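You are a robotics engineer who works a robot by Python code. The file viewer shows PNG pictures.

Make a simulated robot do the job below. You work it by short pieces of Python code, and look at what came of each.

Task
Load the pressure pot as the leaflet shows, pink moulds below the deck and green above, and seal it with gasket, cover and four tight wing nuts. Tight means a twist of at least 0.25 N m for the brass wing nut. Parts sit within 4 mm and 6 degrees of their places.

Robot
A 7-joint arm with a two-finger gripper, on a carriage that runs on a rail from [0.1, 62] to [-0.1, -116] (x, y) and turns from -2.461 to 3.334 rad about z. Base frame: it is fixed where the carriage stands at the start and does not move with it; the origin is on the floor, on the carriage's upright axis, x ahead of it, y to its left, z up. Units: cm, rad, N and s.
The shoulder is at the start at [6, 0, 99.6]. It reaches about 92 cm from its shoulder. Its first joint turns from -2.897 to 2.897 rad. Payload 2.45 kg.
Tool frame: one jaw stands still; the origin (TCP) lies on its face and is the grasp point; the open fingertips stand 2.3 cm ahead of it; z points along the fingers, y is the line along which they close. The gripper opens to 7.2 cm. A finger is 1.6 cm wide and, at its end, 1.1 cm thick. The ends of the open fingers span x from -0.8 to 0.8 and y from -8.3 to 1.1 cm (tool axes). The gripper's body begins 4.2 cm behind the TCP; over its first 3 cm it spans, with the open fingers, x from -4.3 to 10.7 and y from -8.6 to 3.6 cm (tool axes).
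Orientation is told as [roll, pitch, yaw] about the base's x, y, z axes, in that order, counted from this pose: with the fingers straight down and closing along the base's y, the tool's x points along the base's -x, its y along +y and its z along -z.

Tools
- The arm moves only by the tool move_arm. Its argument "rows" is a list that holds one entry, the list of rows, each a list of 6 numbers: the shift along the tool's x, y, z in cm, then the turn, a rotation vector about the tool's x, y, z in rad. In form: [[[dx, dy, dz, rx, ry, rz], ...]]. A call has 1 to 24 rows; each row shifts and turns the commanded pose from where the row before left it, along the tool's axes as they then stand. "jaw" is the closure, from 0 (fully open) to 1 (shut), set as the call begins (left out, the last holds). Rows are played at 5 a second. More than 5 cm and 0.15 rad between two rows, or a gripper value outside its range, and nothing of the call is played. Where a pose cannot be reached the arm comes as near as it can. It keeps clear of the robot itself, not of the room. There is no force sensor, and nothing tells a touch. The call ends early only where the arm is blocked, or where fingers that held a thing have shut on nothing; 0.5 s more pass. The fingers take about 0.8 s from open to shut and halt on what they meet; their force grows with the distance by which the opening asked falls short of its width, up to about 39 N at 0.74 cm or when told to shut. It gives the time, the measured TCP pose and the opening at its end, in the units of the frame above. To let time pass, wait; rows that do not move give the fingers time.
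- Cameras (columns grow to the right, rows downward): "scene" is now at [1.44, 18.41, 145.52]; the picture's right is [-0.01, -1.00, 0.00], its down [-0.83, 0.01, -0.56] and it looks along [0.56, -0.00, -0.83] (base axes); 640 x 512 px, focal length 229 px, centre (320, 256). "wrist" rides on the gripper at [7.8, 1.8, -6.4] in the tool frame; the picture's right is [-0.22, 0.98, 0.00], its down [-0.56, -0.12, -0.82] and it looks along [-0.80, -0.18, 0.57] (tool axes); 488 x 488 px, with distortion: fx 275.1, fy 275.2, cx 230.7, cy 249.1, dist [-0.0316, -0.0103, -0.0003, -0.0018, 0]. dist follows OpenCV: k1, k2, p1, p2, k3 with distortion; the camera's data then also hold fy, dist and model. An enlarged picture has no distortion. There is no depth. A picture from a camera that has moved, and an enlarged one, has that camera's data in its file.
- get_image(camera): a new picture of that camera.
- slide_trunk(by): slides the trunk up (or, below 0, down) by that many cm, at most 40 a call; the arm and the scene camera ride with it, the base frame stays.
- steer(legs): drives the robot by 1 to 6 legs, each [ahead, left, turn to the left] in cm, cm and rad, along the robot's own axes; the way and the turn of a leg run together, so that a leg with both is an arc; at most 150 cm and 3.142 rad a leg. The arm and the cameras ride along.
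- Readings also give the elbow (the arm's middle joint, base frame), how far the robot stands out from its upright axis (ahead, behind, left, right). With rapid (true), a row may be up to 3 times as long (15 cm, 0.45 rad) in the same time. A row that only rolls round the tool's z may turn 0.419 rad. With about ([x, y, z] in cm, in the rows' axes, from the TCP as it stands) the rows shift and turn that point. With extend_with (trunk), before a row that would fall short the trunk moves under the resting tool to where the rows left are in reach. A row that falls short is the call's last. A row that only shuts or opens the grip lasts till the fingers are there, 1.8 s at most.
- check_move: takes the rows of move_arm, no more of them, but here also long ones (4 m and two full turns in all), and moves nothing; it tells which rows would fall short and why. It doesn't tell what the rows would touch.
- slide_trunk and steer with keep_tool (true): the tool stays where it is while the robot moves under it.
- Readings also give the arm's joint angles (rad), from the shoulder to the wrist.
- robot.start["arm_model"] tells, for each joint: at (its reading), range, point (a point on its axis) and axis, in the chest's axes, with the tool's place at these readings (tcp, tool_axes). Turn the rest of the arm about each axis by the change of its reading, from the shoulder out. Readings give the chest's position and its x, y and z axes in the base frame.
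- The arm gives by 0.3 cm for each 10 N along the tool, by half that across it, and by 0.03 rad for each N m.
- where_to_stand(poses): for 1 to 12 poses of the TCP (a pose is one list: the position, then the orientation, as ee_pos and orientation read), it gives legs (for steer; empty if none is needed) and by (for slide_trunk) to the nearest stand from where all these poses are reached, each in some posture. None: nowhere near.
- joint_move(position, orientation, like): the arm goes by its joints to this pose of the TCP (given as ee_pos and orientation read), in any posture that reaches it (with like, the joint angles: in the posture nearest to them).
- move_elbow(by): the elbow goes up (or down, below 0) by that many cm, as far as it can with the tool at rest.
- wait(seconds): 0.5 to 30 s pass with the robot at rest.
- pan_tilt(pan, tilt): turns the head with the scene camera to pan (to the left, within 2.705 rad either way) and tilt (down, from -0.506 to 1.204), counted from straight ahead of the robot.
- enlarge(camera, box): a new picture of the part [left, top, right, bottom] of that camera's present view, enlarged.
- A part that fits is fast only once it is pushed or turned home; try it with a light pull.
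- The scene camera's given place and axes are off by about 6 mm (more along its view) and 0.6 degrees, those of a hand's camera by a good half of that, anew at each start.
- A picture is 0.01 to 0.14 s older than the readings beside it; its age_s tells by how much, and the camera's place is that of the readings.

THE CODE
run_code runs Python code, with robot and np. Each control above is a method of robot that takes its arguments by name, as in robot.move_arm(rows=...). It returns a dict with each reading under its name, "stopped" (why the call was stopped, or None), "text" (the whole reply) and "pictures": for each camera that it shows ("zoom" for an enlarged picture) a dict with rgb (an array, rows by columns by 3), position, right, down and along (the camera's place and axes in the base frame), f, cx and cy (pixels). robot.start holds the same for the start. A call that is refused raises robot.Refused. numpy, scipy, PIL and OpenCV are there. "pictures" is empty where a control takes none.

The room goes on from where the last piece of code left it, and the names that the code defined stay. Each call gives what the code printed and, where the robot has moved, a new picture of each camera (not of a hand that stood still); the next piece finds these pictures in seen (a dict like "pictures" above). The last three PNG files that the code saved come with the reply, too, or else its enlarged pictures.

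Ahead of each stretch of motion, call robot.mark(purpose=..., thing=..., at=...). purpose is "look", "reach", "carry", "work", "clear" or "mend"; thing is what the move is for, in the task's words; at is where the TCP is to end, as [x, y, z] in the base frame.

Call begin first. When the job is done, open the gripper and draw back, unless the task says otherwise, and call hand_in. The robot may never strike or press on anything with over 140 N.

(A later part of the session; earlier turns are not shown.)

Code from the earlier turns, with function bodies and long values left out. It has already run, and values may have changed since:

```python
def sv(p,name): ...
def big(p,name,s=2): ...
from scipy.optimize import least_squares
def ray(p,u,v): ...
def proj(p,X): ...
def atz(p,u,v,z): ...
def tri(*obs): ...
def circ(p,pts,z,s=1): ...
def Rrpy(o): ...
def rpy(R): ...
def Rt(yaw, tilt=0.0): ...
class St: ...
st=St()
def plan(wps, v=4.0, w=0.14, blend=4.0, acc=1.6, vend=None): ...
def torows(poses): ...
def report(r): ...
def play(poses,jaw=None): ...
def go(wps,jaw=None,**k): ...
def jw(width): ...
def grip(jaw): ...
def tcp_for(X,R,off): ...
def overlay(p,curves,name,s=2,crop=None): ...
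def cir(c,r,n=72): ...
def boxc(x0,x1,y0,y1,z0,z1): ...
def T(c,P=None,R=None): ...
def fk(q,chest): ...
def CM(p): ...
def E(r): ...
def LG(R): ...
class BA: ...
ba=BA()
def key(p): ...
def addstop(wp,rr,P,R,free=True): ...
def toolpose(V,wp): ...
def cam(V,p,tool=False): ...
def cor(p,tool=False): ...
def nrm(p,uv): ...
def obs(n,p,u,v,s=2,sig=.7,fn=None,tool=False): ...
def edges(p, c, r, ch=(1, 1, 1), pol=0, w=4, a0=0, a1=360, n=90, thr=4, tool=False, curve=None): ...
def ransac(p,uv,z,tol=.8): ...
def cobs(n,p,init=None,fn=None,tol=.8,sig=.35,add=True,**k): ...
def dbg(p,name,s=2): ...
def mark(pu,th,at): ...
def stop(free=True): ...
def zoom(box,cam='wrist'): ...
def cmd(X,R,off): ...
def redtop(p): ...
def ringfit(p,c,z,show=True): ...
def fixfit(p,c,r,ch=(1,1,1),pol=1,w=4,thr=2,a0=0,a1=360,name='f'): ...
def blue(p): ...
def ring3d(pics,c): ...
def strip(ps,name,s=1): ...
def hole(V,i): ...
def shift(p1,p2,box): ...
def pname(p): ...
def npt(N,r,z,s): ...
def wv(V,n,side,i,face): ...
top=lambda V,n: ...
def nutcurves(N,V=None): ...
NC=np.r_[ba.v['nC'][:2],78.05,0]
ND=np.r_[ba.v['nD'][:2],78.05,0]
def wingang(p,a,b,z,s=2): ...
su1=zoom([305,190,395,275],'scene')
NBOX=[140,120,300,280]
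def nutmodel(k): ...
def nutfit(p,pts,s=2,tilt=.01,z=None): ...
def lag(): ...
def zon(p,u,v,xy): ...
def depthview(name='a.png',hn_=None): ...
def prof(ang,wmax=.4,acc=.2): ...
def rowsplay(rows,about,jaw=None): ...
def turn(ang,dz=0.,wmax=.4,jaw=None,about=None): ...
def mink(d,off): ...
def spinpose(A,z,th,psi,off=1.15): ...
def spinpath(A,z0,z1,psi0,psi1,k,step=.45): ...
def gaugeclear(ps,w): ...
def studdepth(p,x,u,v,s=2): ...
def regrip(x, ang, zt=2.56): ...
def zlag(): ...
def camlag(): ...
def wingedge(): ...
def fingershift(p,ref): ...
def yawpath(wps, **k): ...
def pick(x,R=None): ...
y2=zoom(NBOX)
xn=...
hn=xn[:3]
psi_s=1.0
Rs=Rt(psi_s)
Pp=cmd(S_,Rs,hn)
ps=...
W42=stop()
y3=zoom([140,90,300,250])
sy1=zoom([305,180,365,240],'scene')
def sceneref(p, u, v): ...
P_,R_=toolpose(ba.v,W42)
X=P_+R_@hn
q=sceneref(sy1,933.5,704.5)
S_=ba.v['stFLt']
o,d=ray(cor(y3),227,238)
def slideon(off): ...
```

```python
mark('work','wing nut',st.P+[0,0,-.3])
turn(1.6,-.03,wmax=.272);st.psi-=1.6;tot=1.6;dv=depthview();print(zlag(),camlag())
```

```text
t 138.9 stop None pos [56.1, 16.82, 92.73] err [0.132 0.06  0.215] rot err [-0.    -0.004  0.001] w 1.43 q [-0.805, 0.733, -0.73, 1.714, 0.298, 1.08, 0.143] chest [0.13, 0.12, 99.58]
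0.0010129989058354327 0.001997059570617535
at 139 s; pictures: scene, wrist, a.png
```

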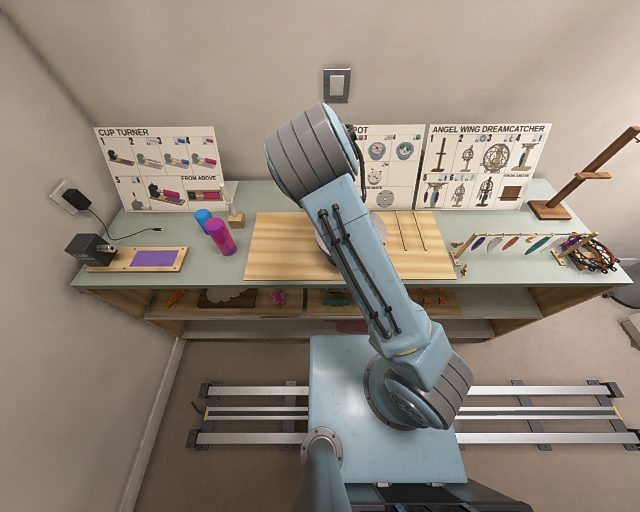

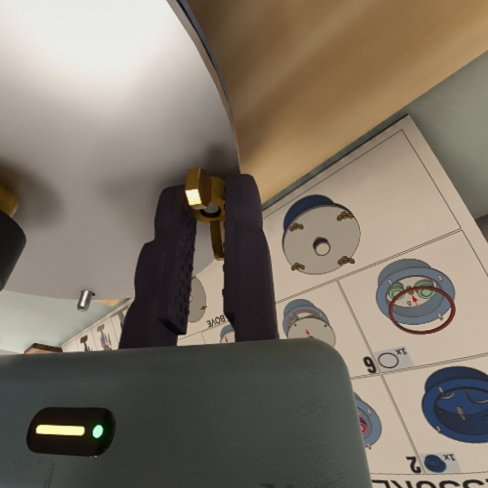

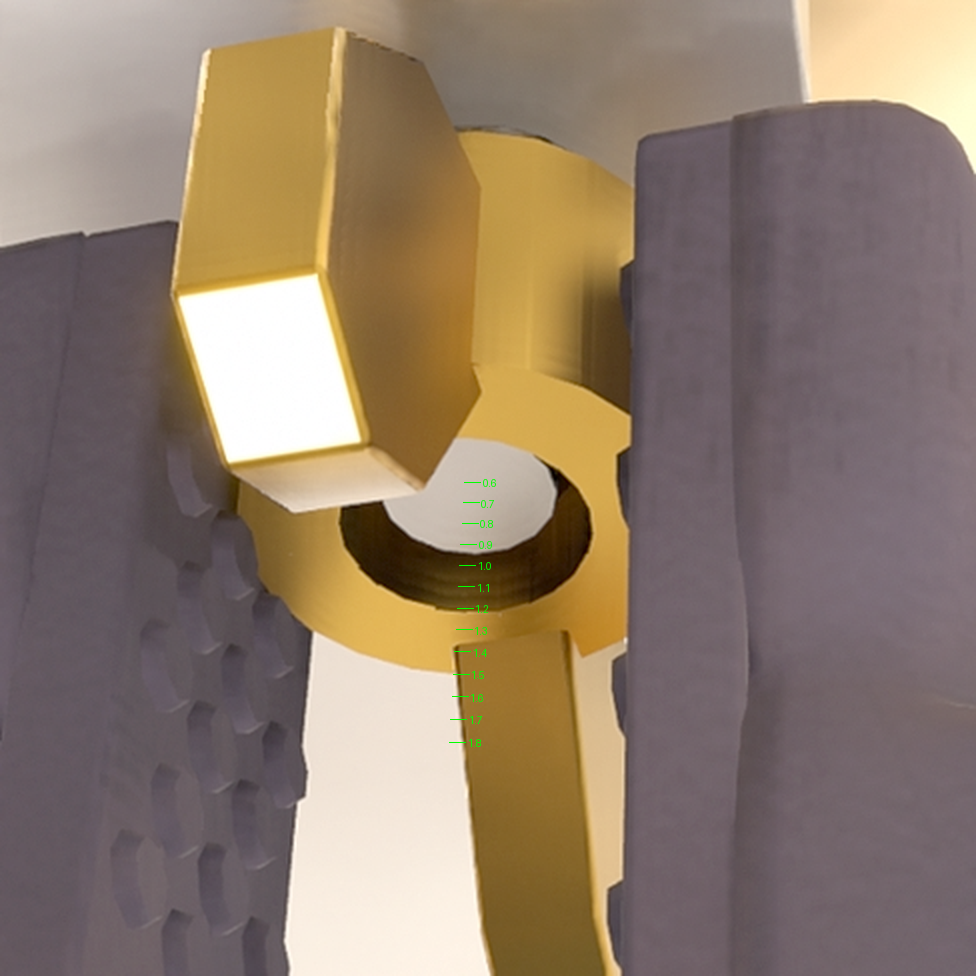

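```python
def spin(target,tot):
    A=st.P+st.R@[hn[0],hn[1],0];dpsi=tot+8*np.pi-.81-target
    SP=spinpath(A,A[2]+.1,A[2]-.12,st.psi,st.psi+dpsi,4,step=.51);gc=gaugeclear(SP,3.75);print(len(SP),'gauge clearance',gc);assert gc>.45
    mark('work','wing nut',SP[-1][0]);grip(jw(3.75));play(SP);st.psi+=dpsi
    return zoom(NBOX)
y4=spin(23.8,tot);big(y4,'a.png')
```

```text
47 gauge clearance 0.7362550104920151
t 139.6 stop None pos [56.07, 16.96, 92.69] err [0.102 0.2   0.175] rot err [0.001 0.001 0.002] w 3.74 q [-0.801, 0.737, -0.726, 1.71, 0.297, 1.087, 0.141] chest [0.02, 0.01, 99.67]
t 144.8 stop None pos [55.54, 17.39, 92.66] err [ 0.038 -0.016  0.158] rot err [ 0.002  0.005 -0.004] w 3.74 q [-0.634, 0.654, -0.436, 1.723, 0.091, 0.991, -0.707] chest [0.0, 0.0, 99.7]
t 149.7 stop None pos [54.37, 16.02, 92.71] err [-0.084 -0.194  0.315] rot err [-0.004  0.     0.   ] w 3.74 q [-0.426, 0.59, -0.147, 1.784, -0.127, 0.908, -1.539] chest [0.01, 0.01, 99.72]
at 150 s; pictures: scene, wrist, a.png
```

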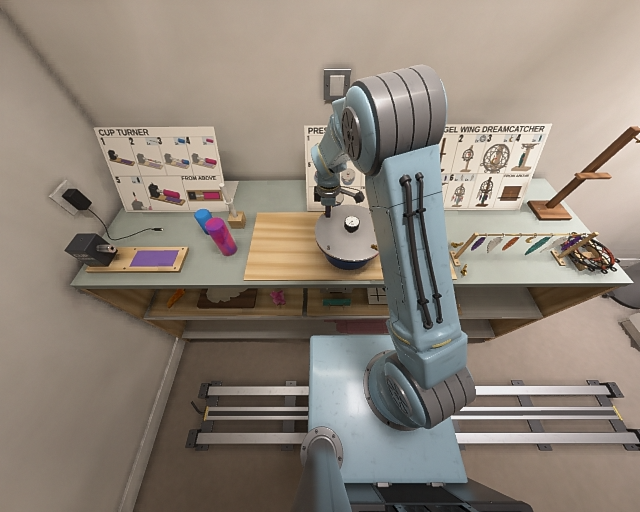

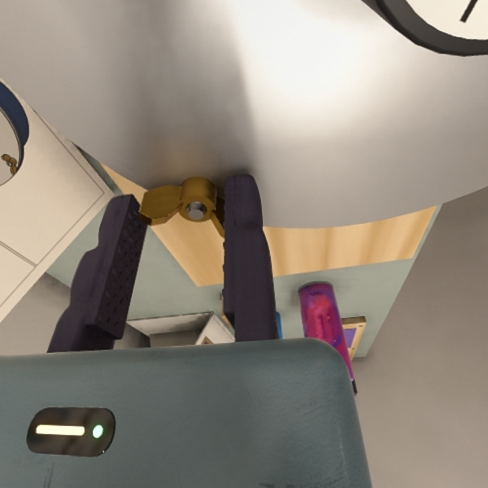

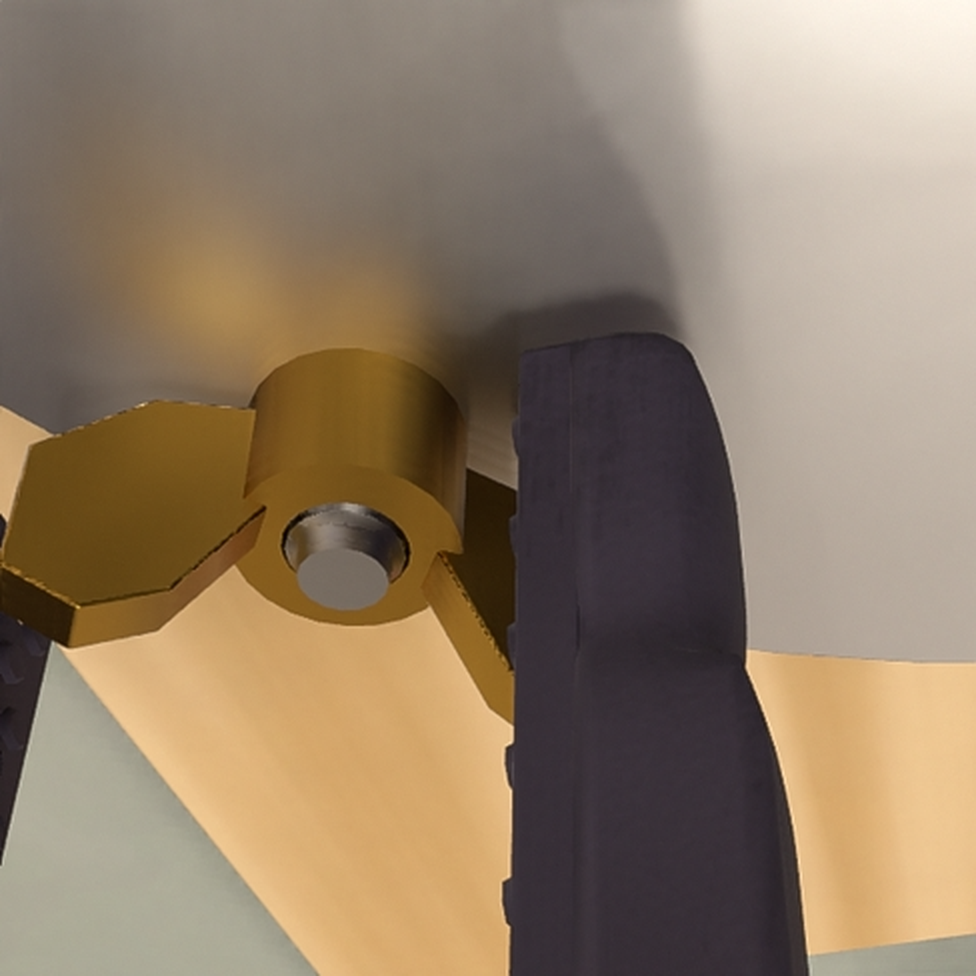

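```python
x=nutfit(y4,{(1,1,0):(155,401),(1,1,1):(29,446),(1,1,2):(0,567),(1,1,3):(77,606),(1,1,4):(174,588),(1,-1,3):(67,648),(1,-1,4):(158,629),'c':(346,546)})
studdepth(y4,x,343,579);a0=psi_s-xn[5];print('nut total',8*np.pi+a0-(st.psi-x[5]))
ang=-x[5]-.35;regrip(x,ang,zt=2.55);st.psi+=ang;hn=np.array([0,-.69,2.55])
def tt(): return 8*np.pi+a0-st.psi
ims=[zoom(NBOX)];print('tool total',tt())
for goal in (24.9,25.45,25.9,26.2):
    a=goal-tt();turn(a,a*.02,wmax=.2);st.psi-=a;ims.append(zoom(NBOX));print('   tool total',round(tt(),2),'lag',round(zlag(),4),round(camlag(),4),fingershift(ims[-1],ims[0]))
    if zlag()>.018: break
strip(ims[:3],'a.png');big(ims[-1],'c.png');big(ims[-2],'b.png')
```

```text
nut in hand [-0.167 -1.344  2.86   0.003  0.003 -1.002] rms 0.96
depth 1.399 [-0.002  0.005]
nut total 23.587788567857874
t 150.9 stop None pos [55.07, 15.87, 92.3] err [-0.108 -0.015  0.215] rot err [ 0.001  0.003 -0.006] w 3.74 q [-0.279, 0.604, 0.045, 1.761, -0.274, 0.909, -2.07] chest [-0.01, 0.0, 99.72]
t 151.9 stop None pos [55.12, 15.9, 92.3] err [-0.058  0.015  0.215] rot err [-0.002  0.006  0.001] w 1.37 q [-0.281, 0.606, 0.045, 1.756, -0.279, 0.916, -2.073] chest [0.0, -0.01, 99.72]
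tool total 23.937788567857872
t 153.6 stop None pos [55.16, 16.36, 92.39] err [ 0.06  -0.159  0.324] rot err [-0.002  0.002  0.002] w 1.37 q [-0.475, 0.618, -0.216, 1.754, -0.066, 0.922, -1.286] chest [-0.04, -0.08, 99.66]
   tool total 24.9 lag 0.0025 0.002 [ 0.239 -0.268]
t 154.9 stop None pos [55.35, 16.64, 92.34] err [ 0.028 -0.181  0.285] rot err [ 0.002 -0.004  0.004] w 1.37 q [-0.572, 0.637, -0.354, 1.747, 0.044, 0.941, -0.838] chest [-0.03, -0.09, 99.66]
   tool total 25.45 lag 0.0045 0.0032 [ 0.11  -1.933]
t 155.9 stop None pos [55.62, 16.9, 92.32] err [ 0.019 -0.052  0.274] rot err [-0.    -0.004  0.007] w 1.37 q [-0.665, 0.668, -0.496, 1.733, 0.148, 0.981, -0.497] chest [-0.03, -0.07, 99.62]
   tool total 25.9 lag 0.0075 0.0066 [-1.3    0.515]
t 156.7 stop None pos [55.87, 16.8, 92.34] err [ 0.064 -0.164  0.3  ] rot err [-0.003 -0.003  0.022] w 1.41 q [-0.716, 0.691, -0.574, 1.726, 0.197, 1.009, -0.265] chest [-0.05, -0.09, 99.63]
   tool total 26.2 lag 0.0225 0.0213 [-5.495  1.054]
at 157 s; pictures: scene, wrist, a.png, c.png, b.png
```

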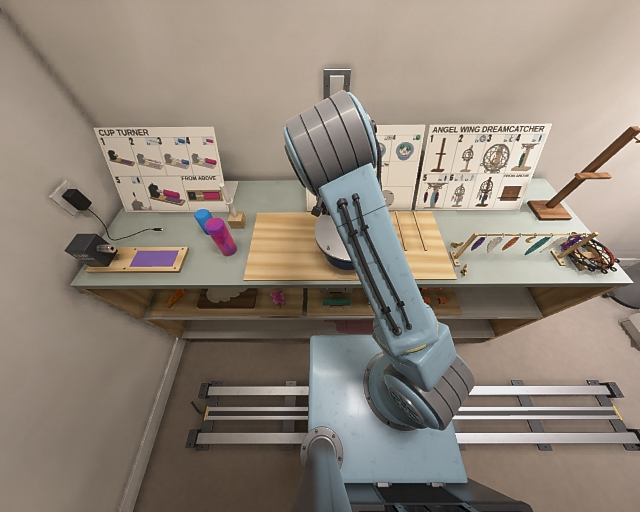

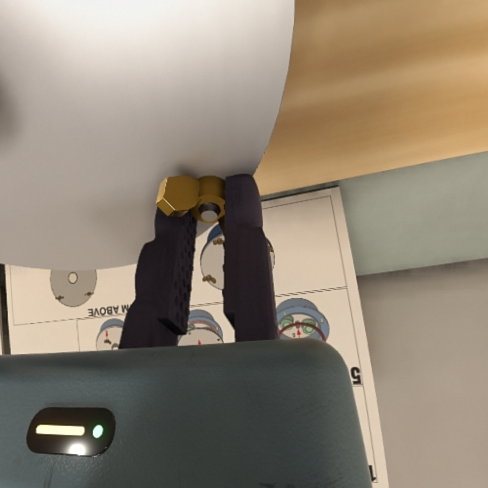

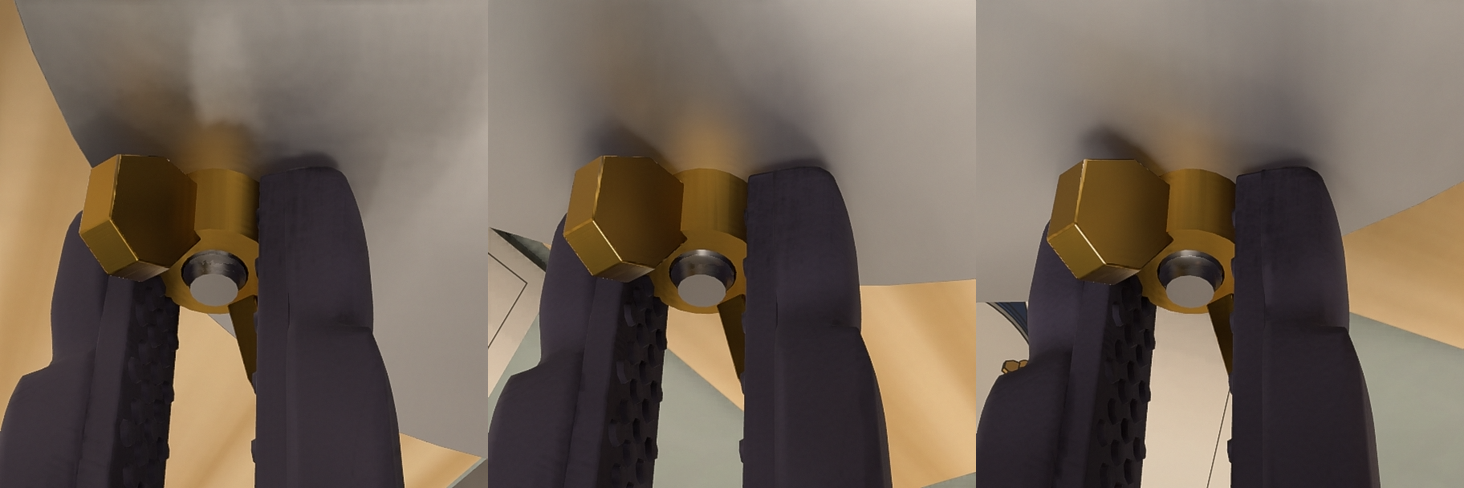

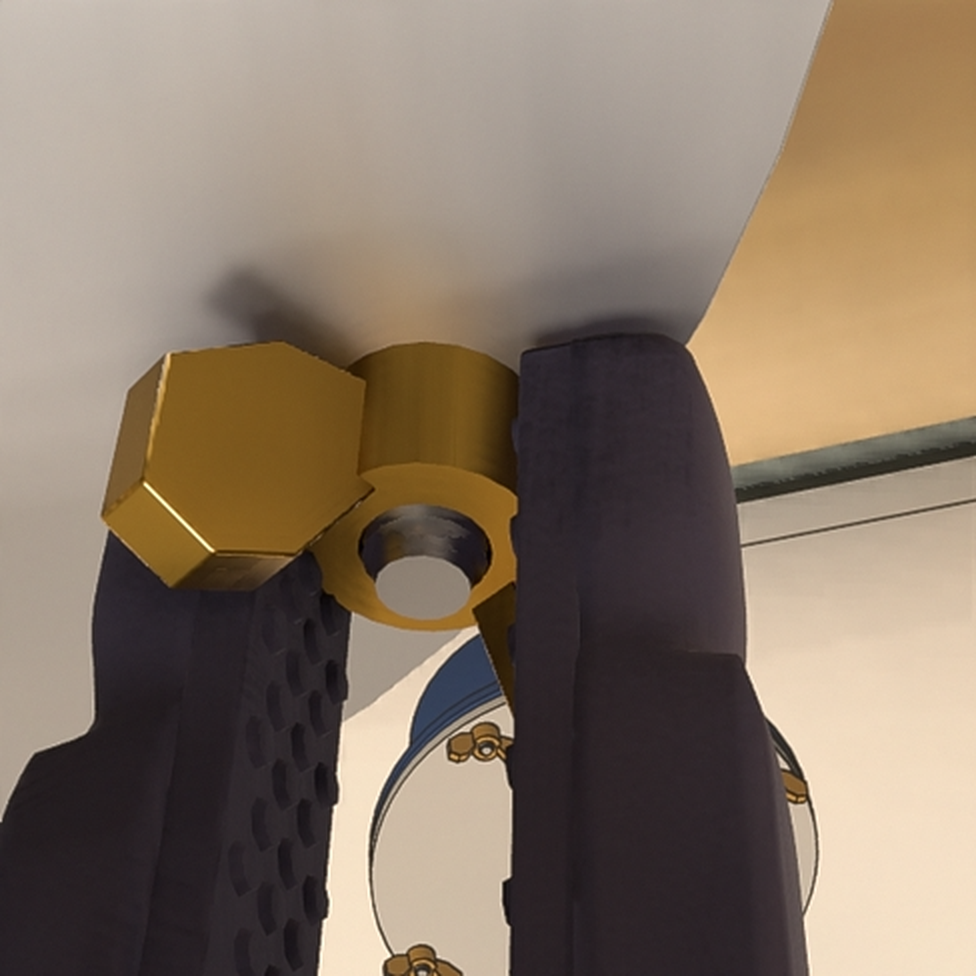

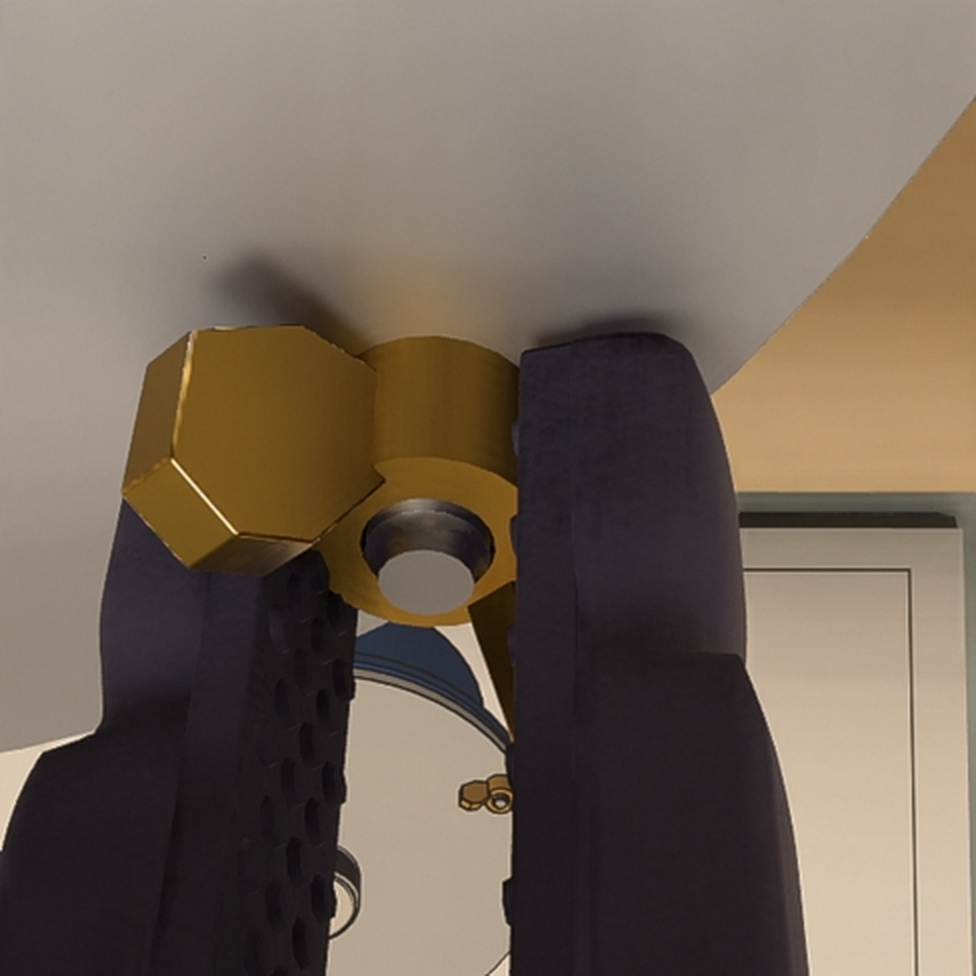

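```python
import inspect
print(st.psi,st.P,zlag(),camlag())
p0=zoom(NBOX);big(p0,'a.png')
mark('clear','wing nut',st.P+[0,0,7])
grip(jw(3.75));print(zlag(),camlag())
p1=zoom(NBOX);big(p1,'b.png')
print(st.last.get('joint_angles') or [k for k in st.last])
print(NC,ND)
```

```text
-0.08744751686325491 [55.806 16.964 92.04 ] 0.022451551036469515 0.021325259964967386
t 157.7 stop None pos [55.68, 17.09, 92.31] err [-0.126  0.126  0.27 ] rot err [-0.002 -0.001 -0.001] w 3.72 q [-0.719, 0.693, -0.579, 1.723, 0.201, 1.014, -0.248] chest [-0.05, -0.07, 99.63]
-0.0005449150522304519 -0.0026620330824065346
['stopped', 'text', 'clock', 'ee_pos', 'orientation', 'width', 'joint angles', 'elbow', "joints allow a turn about the tool's z of", 'trunk travel left (down, up)', 'robot x, y, heading', 'stands out', 'chest position', 'chest axes', 'head pan, tilt', 'pictures']
[ 50.463 -30.145  78.05    1.574] [ 39.648 -29.159  78.05   -0.42 ]
at 158 s; pictures: scene, wrist, a.png, b.png
```

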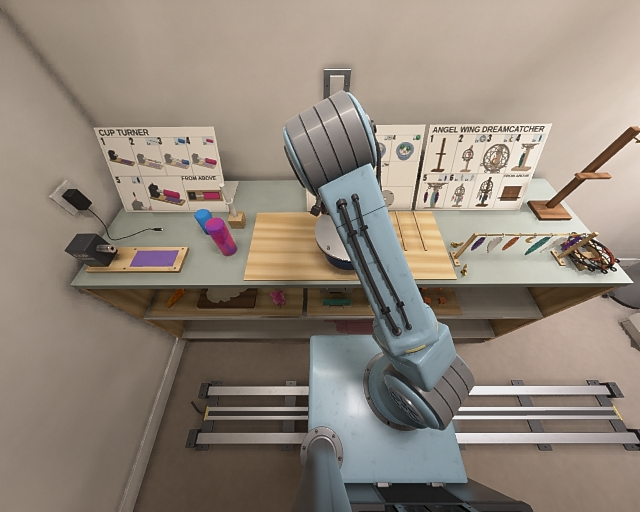

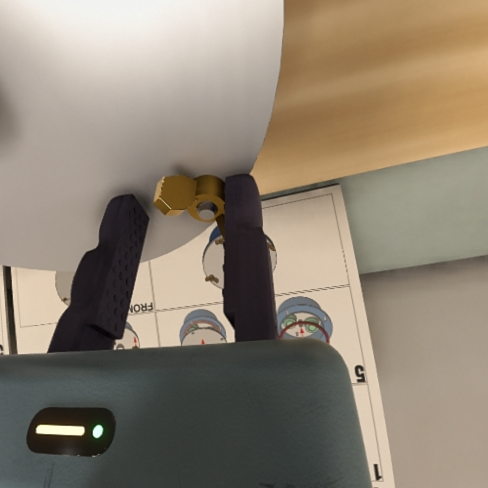

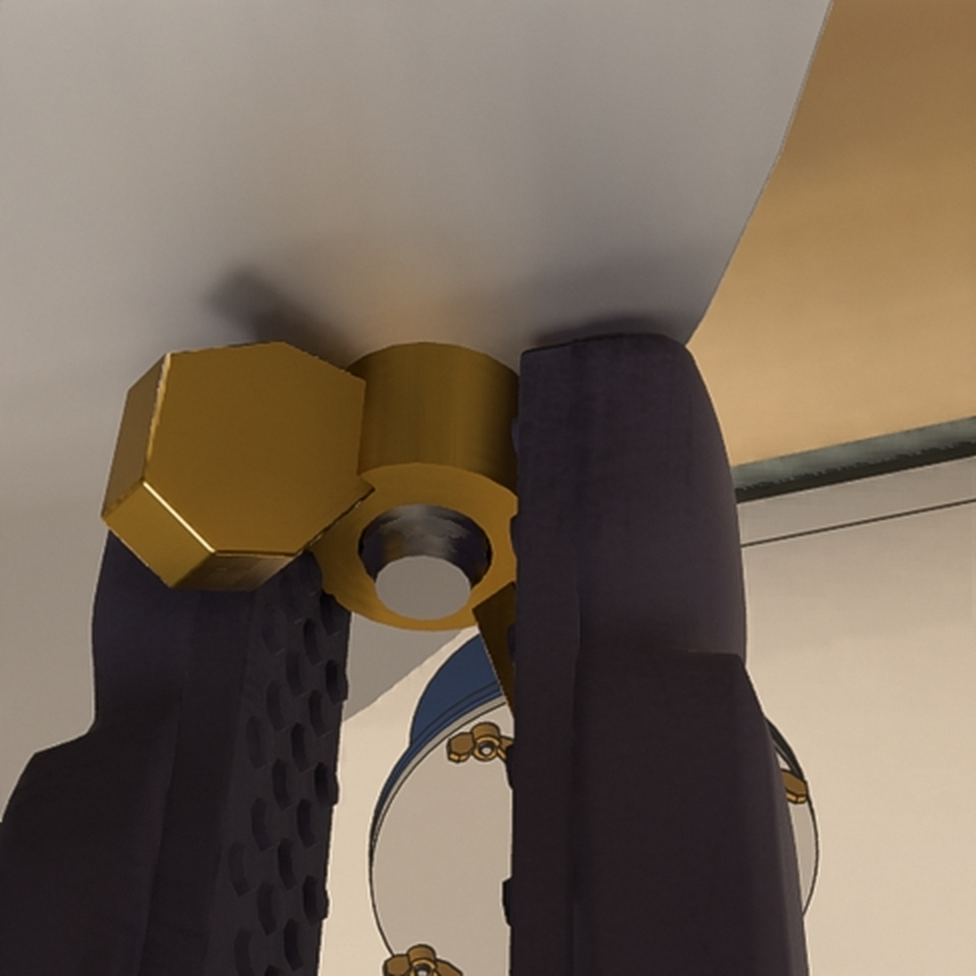

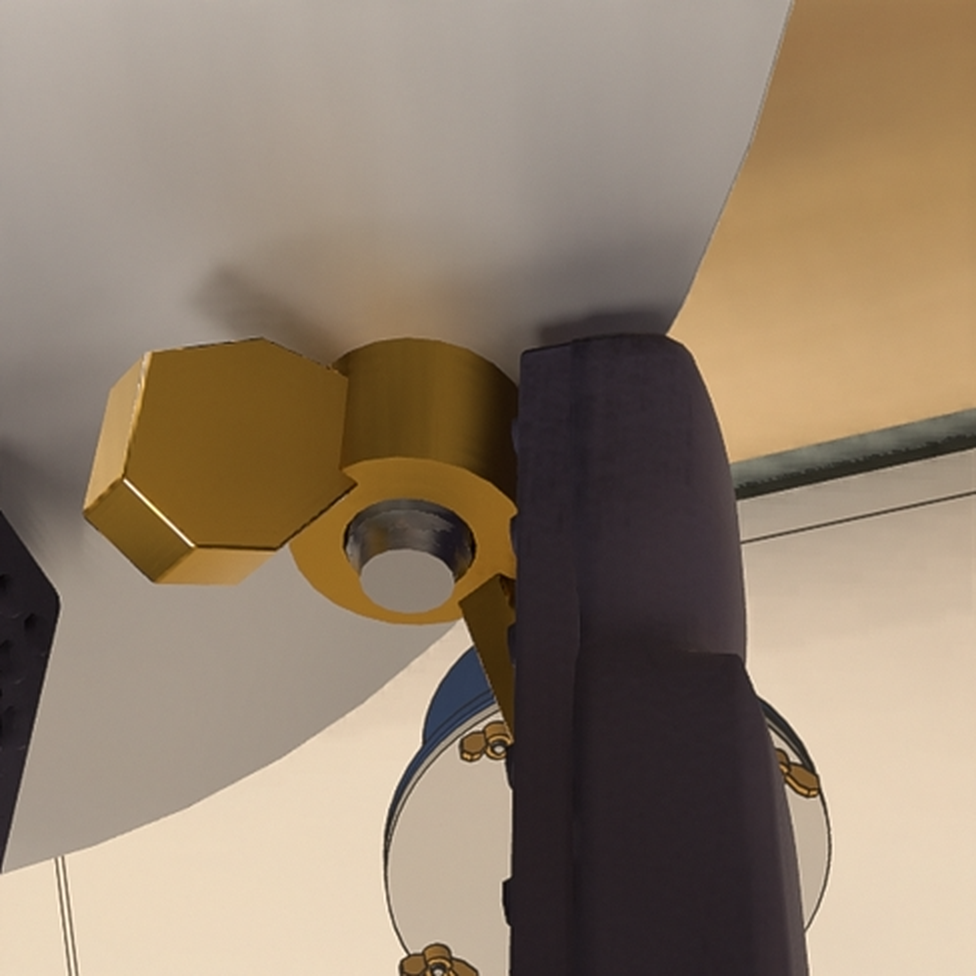

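```python
x2=nutfit(p1,{(1,1,0):(263,338),(1,1,1):(150,352),(1,1,2):(125,477),(1,1,3):(193,547),(1,1,4):(278,549),(1,-1,1):(112,390),(1,-1,2):(84,513),(1,-1,3):(157,583),(1,-1,4):(237,585),'c':(410,541)})
print('nut2 total',tt()+x2[5],'abs angle',st.psi-x2[5]); nut2_abs=st.psi-x2[5]
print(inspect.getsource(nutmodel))
am=robot.start['arm_model'];print(am)
print(st.last['text'])
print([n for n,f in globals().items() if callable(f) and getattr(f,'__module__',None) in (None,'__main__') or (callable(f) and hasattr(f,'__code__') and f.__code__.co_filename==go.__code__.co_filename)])
```

```text
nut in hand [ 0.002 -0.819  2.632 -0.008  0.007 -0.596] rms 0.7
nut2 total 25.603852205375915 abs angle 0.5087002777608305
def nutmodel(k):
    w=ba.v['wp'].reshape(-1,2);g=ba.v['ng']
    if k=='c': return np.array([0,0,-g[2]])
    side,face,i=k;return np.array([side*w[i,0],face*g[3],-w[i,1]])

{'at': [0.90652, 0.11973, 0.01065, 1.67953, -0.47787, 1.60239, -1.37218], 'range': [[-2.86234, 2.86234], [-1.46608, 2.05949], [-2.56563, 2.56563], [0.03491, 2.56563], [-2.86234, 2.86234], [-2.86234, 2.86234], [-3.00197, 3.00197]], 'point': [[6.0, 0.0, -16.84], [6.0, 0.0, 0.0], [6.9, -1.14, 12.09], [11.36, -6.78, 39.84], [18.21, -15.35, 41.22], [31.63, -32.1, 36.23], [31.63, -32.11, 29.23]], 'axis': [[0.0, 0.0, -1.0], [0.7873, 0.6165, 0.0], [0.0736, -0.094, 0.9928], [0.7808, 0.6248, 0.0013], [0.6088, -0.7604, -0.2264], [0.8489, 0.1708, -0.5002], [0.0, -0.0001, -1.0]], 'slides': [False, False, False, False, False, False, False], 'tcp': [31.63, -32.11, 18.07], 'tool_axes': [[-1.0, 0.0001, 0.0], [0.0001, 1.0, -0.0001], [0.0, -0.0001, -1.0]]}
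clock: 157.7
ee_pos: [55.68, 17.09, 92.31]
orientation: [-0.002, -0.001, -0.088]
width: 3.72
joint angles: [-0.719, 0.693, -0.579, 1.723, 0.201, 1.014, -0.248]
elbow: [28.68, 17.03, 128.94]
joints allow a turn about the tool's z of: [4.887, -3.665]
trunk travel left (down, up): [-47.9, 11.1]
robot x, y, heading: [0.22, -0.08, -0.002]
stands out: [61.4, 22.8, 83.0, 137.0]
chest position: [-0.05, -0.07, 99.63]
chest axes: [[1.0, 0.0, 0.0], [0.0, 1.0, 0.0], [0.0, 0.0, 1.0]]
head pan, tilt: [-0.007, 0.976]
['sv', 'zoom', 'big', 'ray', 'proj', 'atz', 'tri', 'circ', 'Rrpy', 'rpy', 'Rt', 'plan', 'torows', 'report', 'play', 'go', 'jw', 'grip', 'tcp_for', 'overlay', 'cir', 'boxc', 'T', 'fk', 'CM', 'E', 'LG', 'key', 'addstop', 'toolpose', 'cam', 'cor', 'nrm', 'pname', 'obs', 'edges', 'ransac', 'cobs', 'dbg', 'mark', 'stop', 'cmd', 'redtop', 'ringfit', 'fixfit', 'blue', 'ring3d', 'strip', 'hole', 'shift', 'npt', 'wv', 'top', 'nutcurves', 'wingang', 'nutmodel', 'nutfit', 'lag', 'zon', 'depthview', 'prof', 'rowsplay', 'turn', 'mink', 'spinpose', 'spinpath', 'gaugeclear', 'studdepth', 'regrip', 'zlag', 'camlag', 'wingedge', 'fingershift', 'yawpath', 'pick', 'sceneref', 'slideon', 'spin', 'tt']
at 158 s; pictures: none, as the robot has not moved
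```

```python
RC=Rt(np.pi/2+.1)@E([-np.radians(5),0,0]);print(RC[:,2])
assert RC[0,2]<0
Pg=cmd(NC[:3]+[0,0,.35],RC,[0,-.83,2.3]);Pp=Pg+RC@[0,.3,-3.6]
wps=[(st.P+st.R@[0,.25,0]+[0,0,.3],st.R,1.2),(st.P+st.R@[0,.25,0]+[0,0,5.5],st.R,3.),(Pp+RC@[0,0,-12.5]+[0,1.5,0],RC,4.5),(Pp+RC@[0,0,-5],RC,3.5),(Pp,RC,2.5)]
ps=plan(wps,blend=3);print(len(ps))
for p_,R_ in ps: print(p_.round(1),np.round(rpy(R_),2))
print(robot.check_move(rows=[torows(ps[:24])])['text'])
```

```text
[-0.087 -0.009 -0.996]
21
[55.8 17.2 93.1] [ 0.    0.   -0.09]
[55.8 17.2 95.6] [ 0.    0.   -0.09]
[55.7 16.2 97.4] [ 0.    0.   -0.05]
[55.4 13.  97.5] [0.01 0.01 0.07]
[55.   9.5 97.4] [0.01 0.01 0.21]
[54.6  6.  97.4] [0.02 0.01 0.34]
[54.2  2.5 97.3] [0.03 0.02 0.48]
[53.9 -1.  97.3] [0.03 0.02 0.61]
[53.5 -4.5 97.2] [0.04 0.02 0.75]
[53.1 -8.1 97.2] [0.05 0.02 0.88]
[ 52.7 -11.6  97.1] [0.06 0.02 1.02]
[ 52.3 -15.1  97.1] [0.06 0.02 1.15]
[ 52.  -18.6  97. ] [0.07 0.01 1.29]
[ 51.6 -22.1  97. ] [0.08 0.01 1.42]
[ 51.2 -25.6  96.9] [0.08 0.   1.56]
[ 50.9 -28.3  95.9] [0.09 0.   1.65]
[ 50.6 -29.3  93.2] [0.09 0.   1.67]
[ 50.3 -29.9  90. ] [0.09 0.   1.67]
[ 50.1 -30.1  87.6] [0.09 0.   1.67]
[ 49.9 -30.1  85.3] [0.09 0.   1.67]
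[ 49.8 -30.1  84.4] [0.09 0.   1.67]
every row is in reach
at 158 s; pictures: scene, wrist
```

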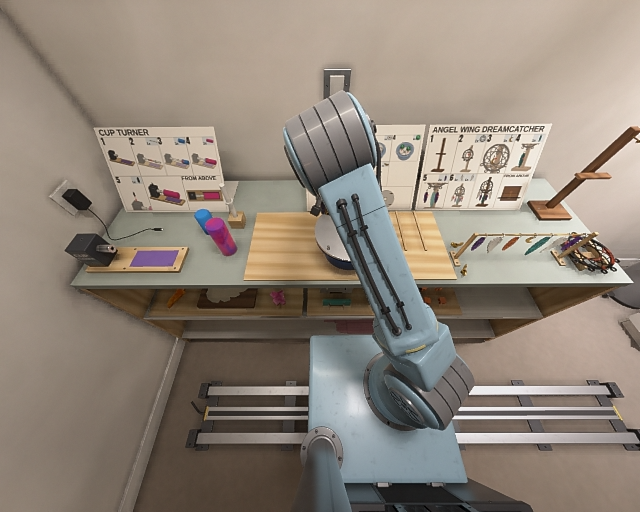

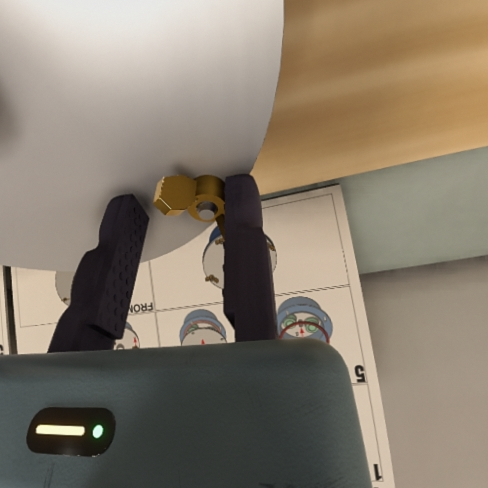

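```python
mark('reach','wing nut',Pg)
play(ps,jaw=jw(3.3));st.psi=np.pi/2+.1
W=stop();p=zoom([130,60,290,220]);big(p,'a.png');overlay(cor(p),nutcurves(NC),'b.png')
big(zoom([400,120,580,300],'scene'),'c.png')
```

```text
t 162.4 stop None pos [49.94, -30.15, 84.76] err [ 0.144 -0.009  0.35 ] rot err [ 0.    -0.    -0.005] w 3.33 q [0.457, 0.787, -0.19, 1.689, -0.112, 0.866, -2.578] chest [-0.08, 0.01, 99.71]
at 162 s; pictures: scene, wrist, a.png, b.png, c.png
```

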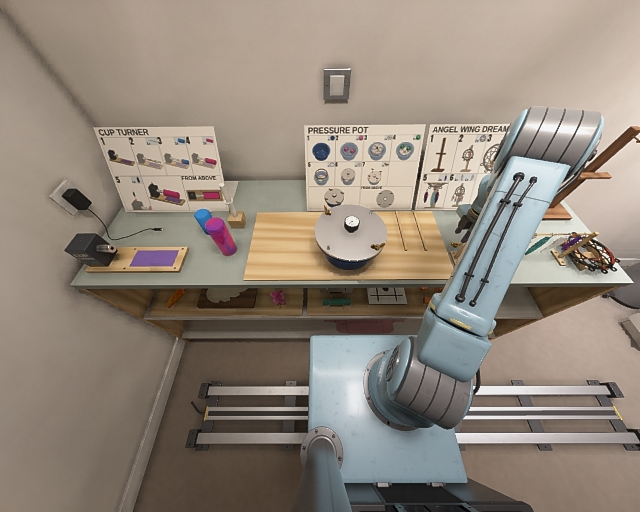

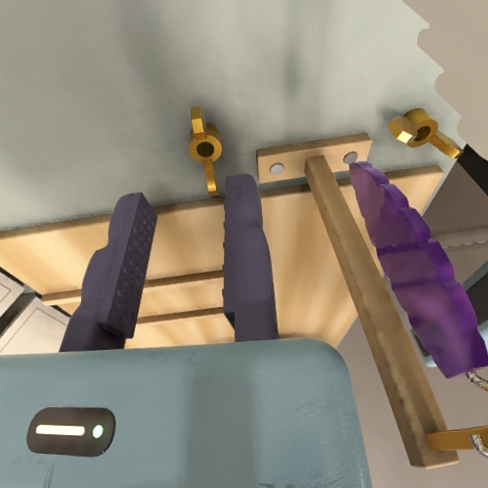

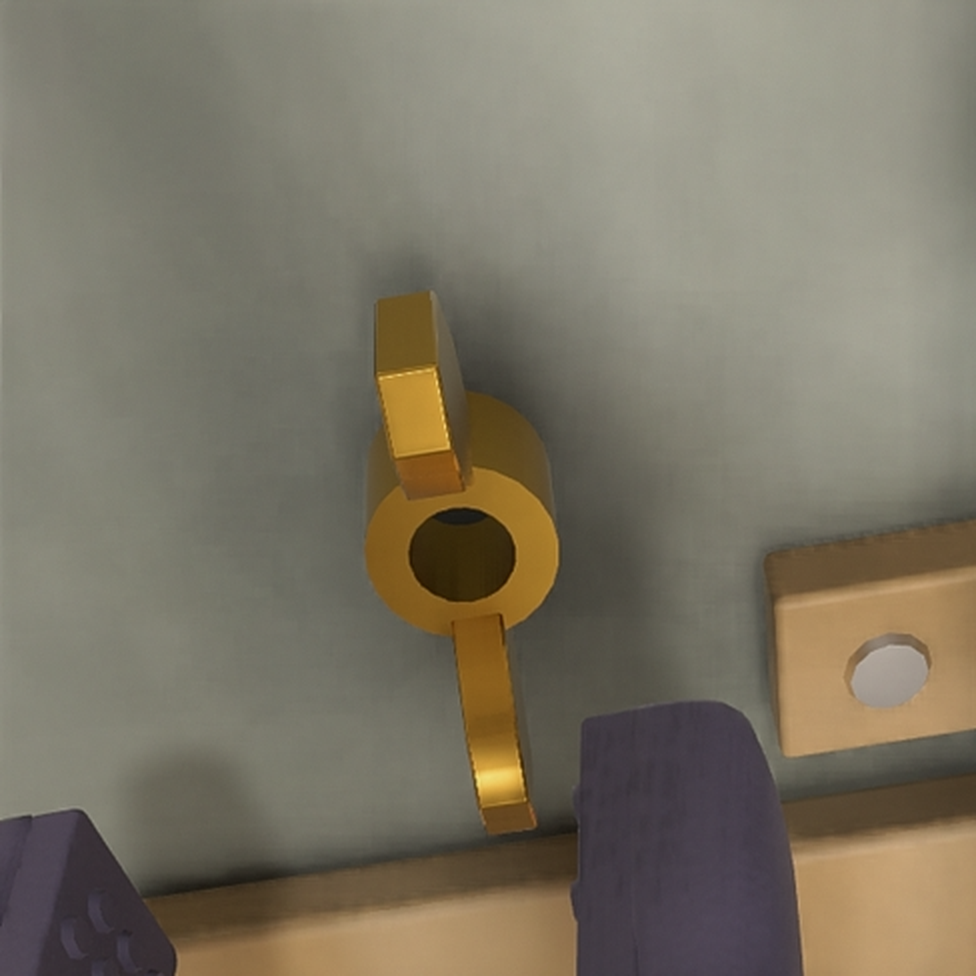

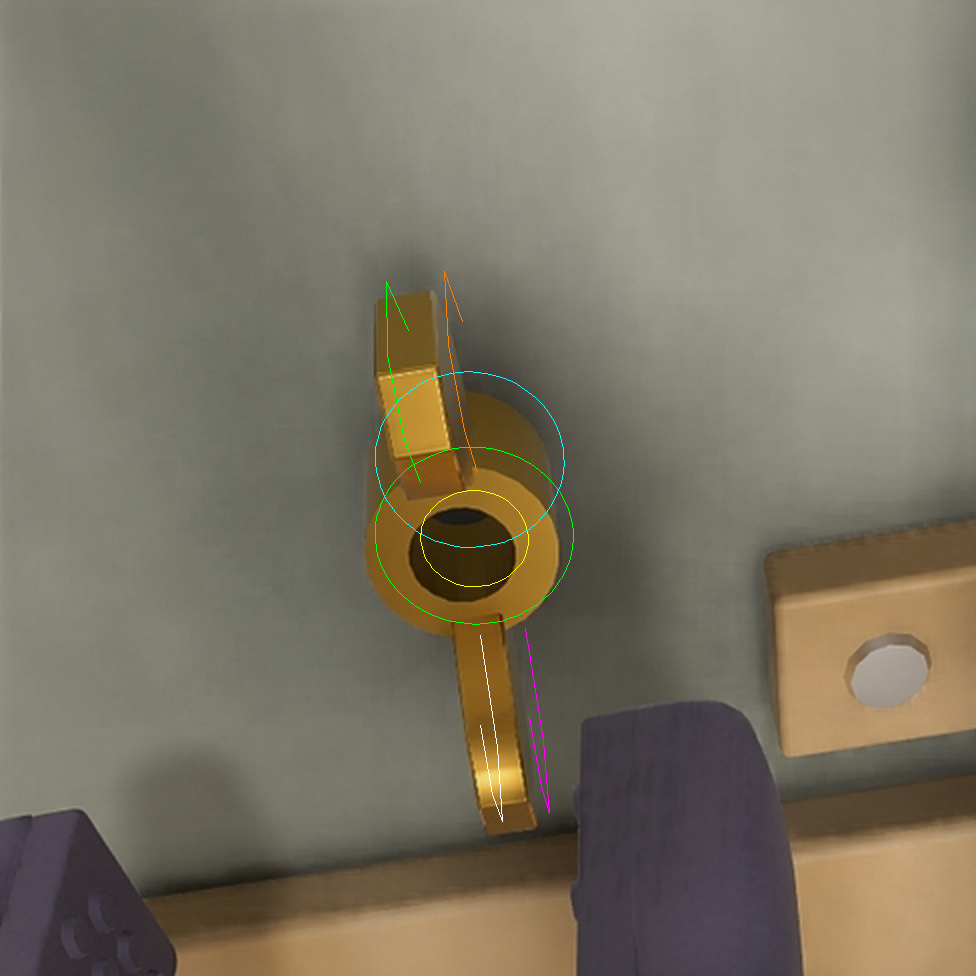

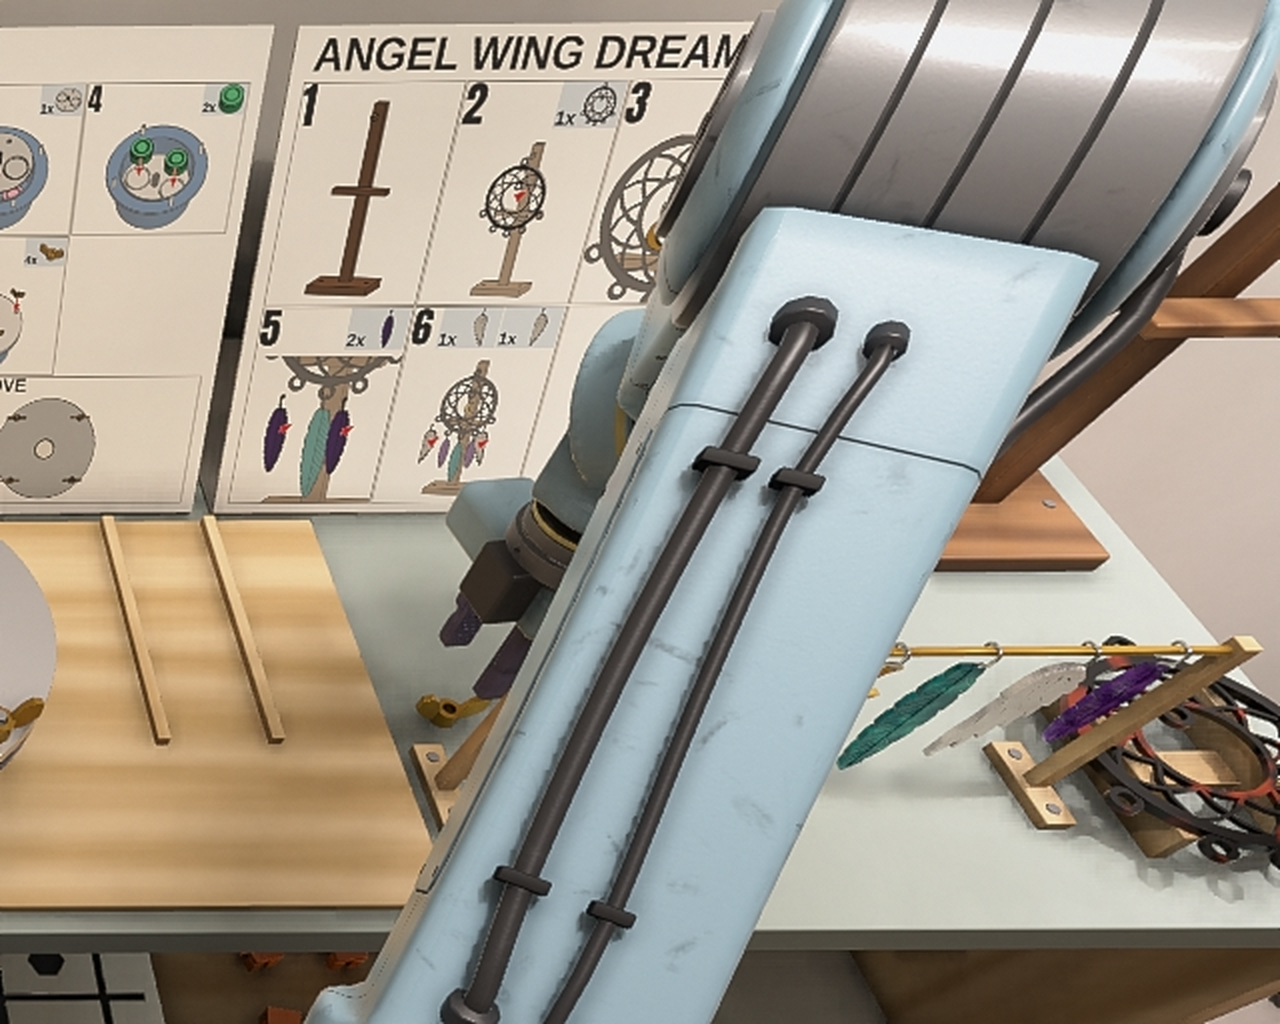

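```python
def nutfitw(p,W,pts,N,s=2,sz=.06):
    # upright nut, fitted in the base frame; returns its place in the tool frame
    q=cor(p);M_=np.array([nutmodel(k) for k in pts]);U=np.array(list(pts.values()))/s
    f=lambda x: np.r_[(proj(q,M_@Rt(x[3]).T+x[:3])-U).ravel(),(x[2]-N[2])/sz]
    r=least_squares(f,N);T_=toolpose(ba.v,W);P_,R_=T_ if isinstance(T_,tuple) else (T_[:3,3],T_[:3,:3])
    xt=R_.T@(r.x[:3]-P_);print('nut',r.x,'tool',xt,'res',r.fun.round(1));return r.x,xt
NC2,xt=nutfitw(p,W,{(1,1,1):(432,291),(1,1,2):(437,367),(1,1,3):(449,452),(1,1,4):(465,490),(1,-1,1):(376,300),(1,-1,2):(378,375),(1,-1,3):(393,459),(1,-1,4):(407,500),'c':(462,553),(-1,1,3):(527,802),(-1,1,2):(537,828),(-1,-1,3):(480,808),(-1,-1,2):(488,836)},NC)
overlay(cor(p),nutcurves(NC2),'a.png')
pD=zoom([375,85,475,185]);WD=W;overlay(cor(pD),nutcurves(ND),'b.png');big(pD,'c.png')
```

```text
nut [ 50.586 -30.04   78.077   1.565] tool [-0.048 -1.232  6.601] res [ 0.7  0.2 -0.3 -0.8  1.4 -1.  -0.2  0.4 -0.3  0.5 -1.2  0.2 -0.3  0.3  0.5 -0.1  0.2  1.4  0.3 -0.4 -0.8 -0.2 -0.4  0.2  0.4 -0.7  0.4]
at 162 s; pictures: a.png, b.png, c.png
```

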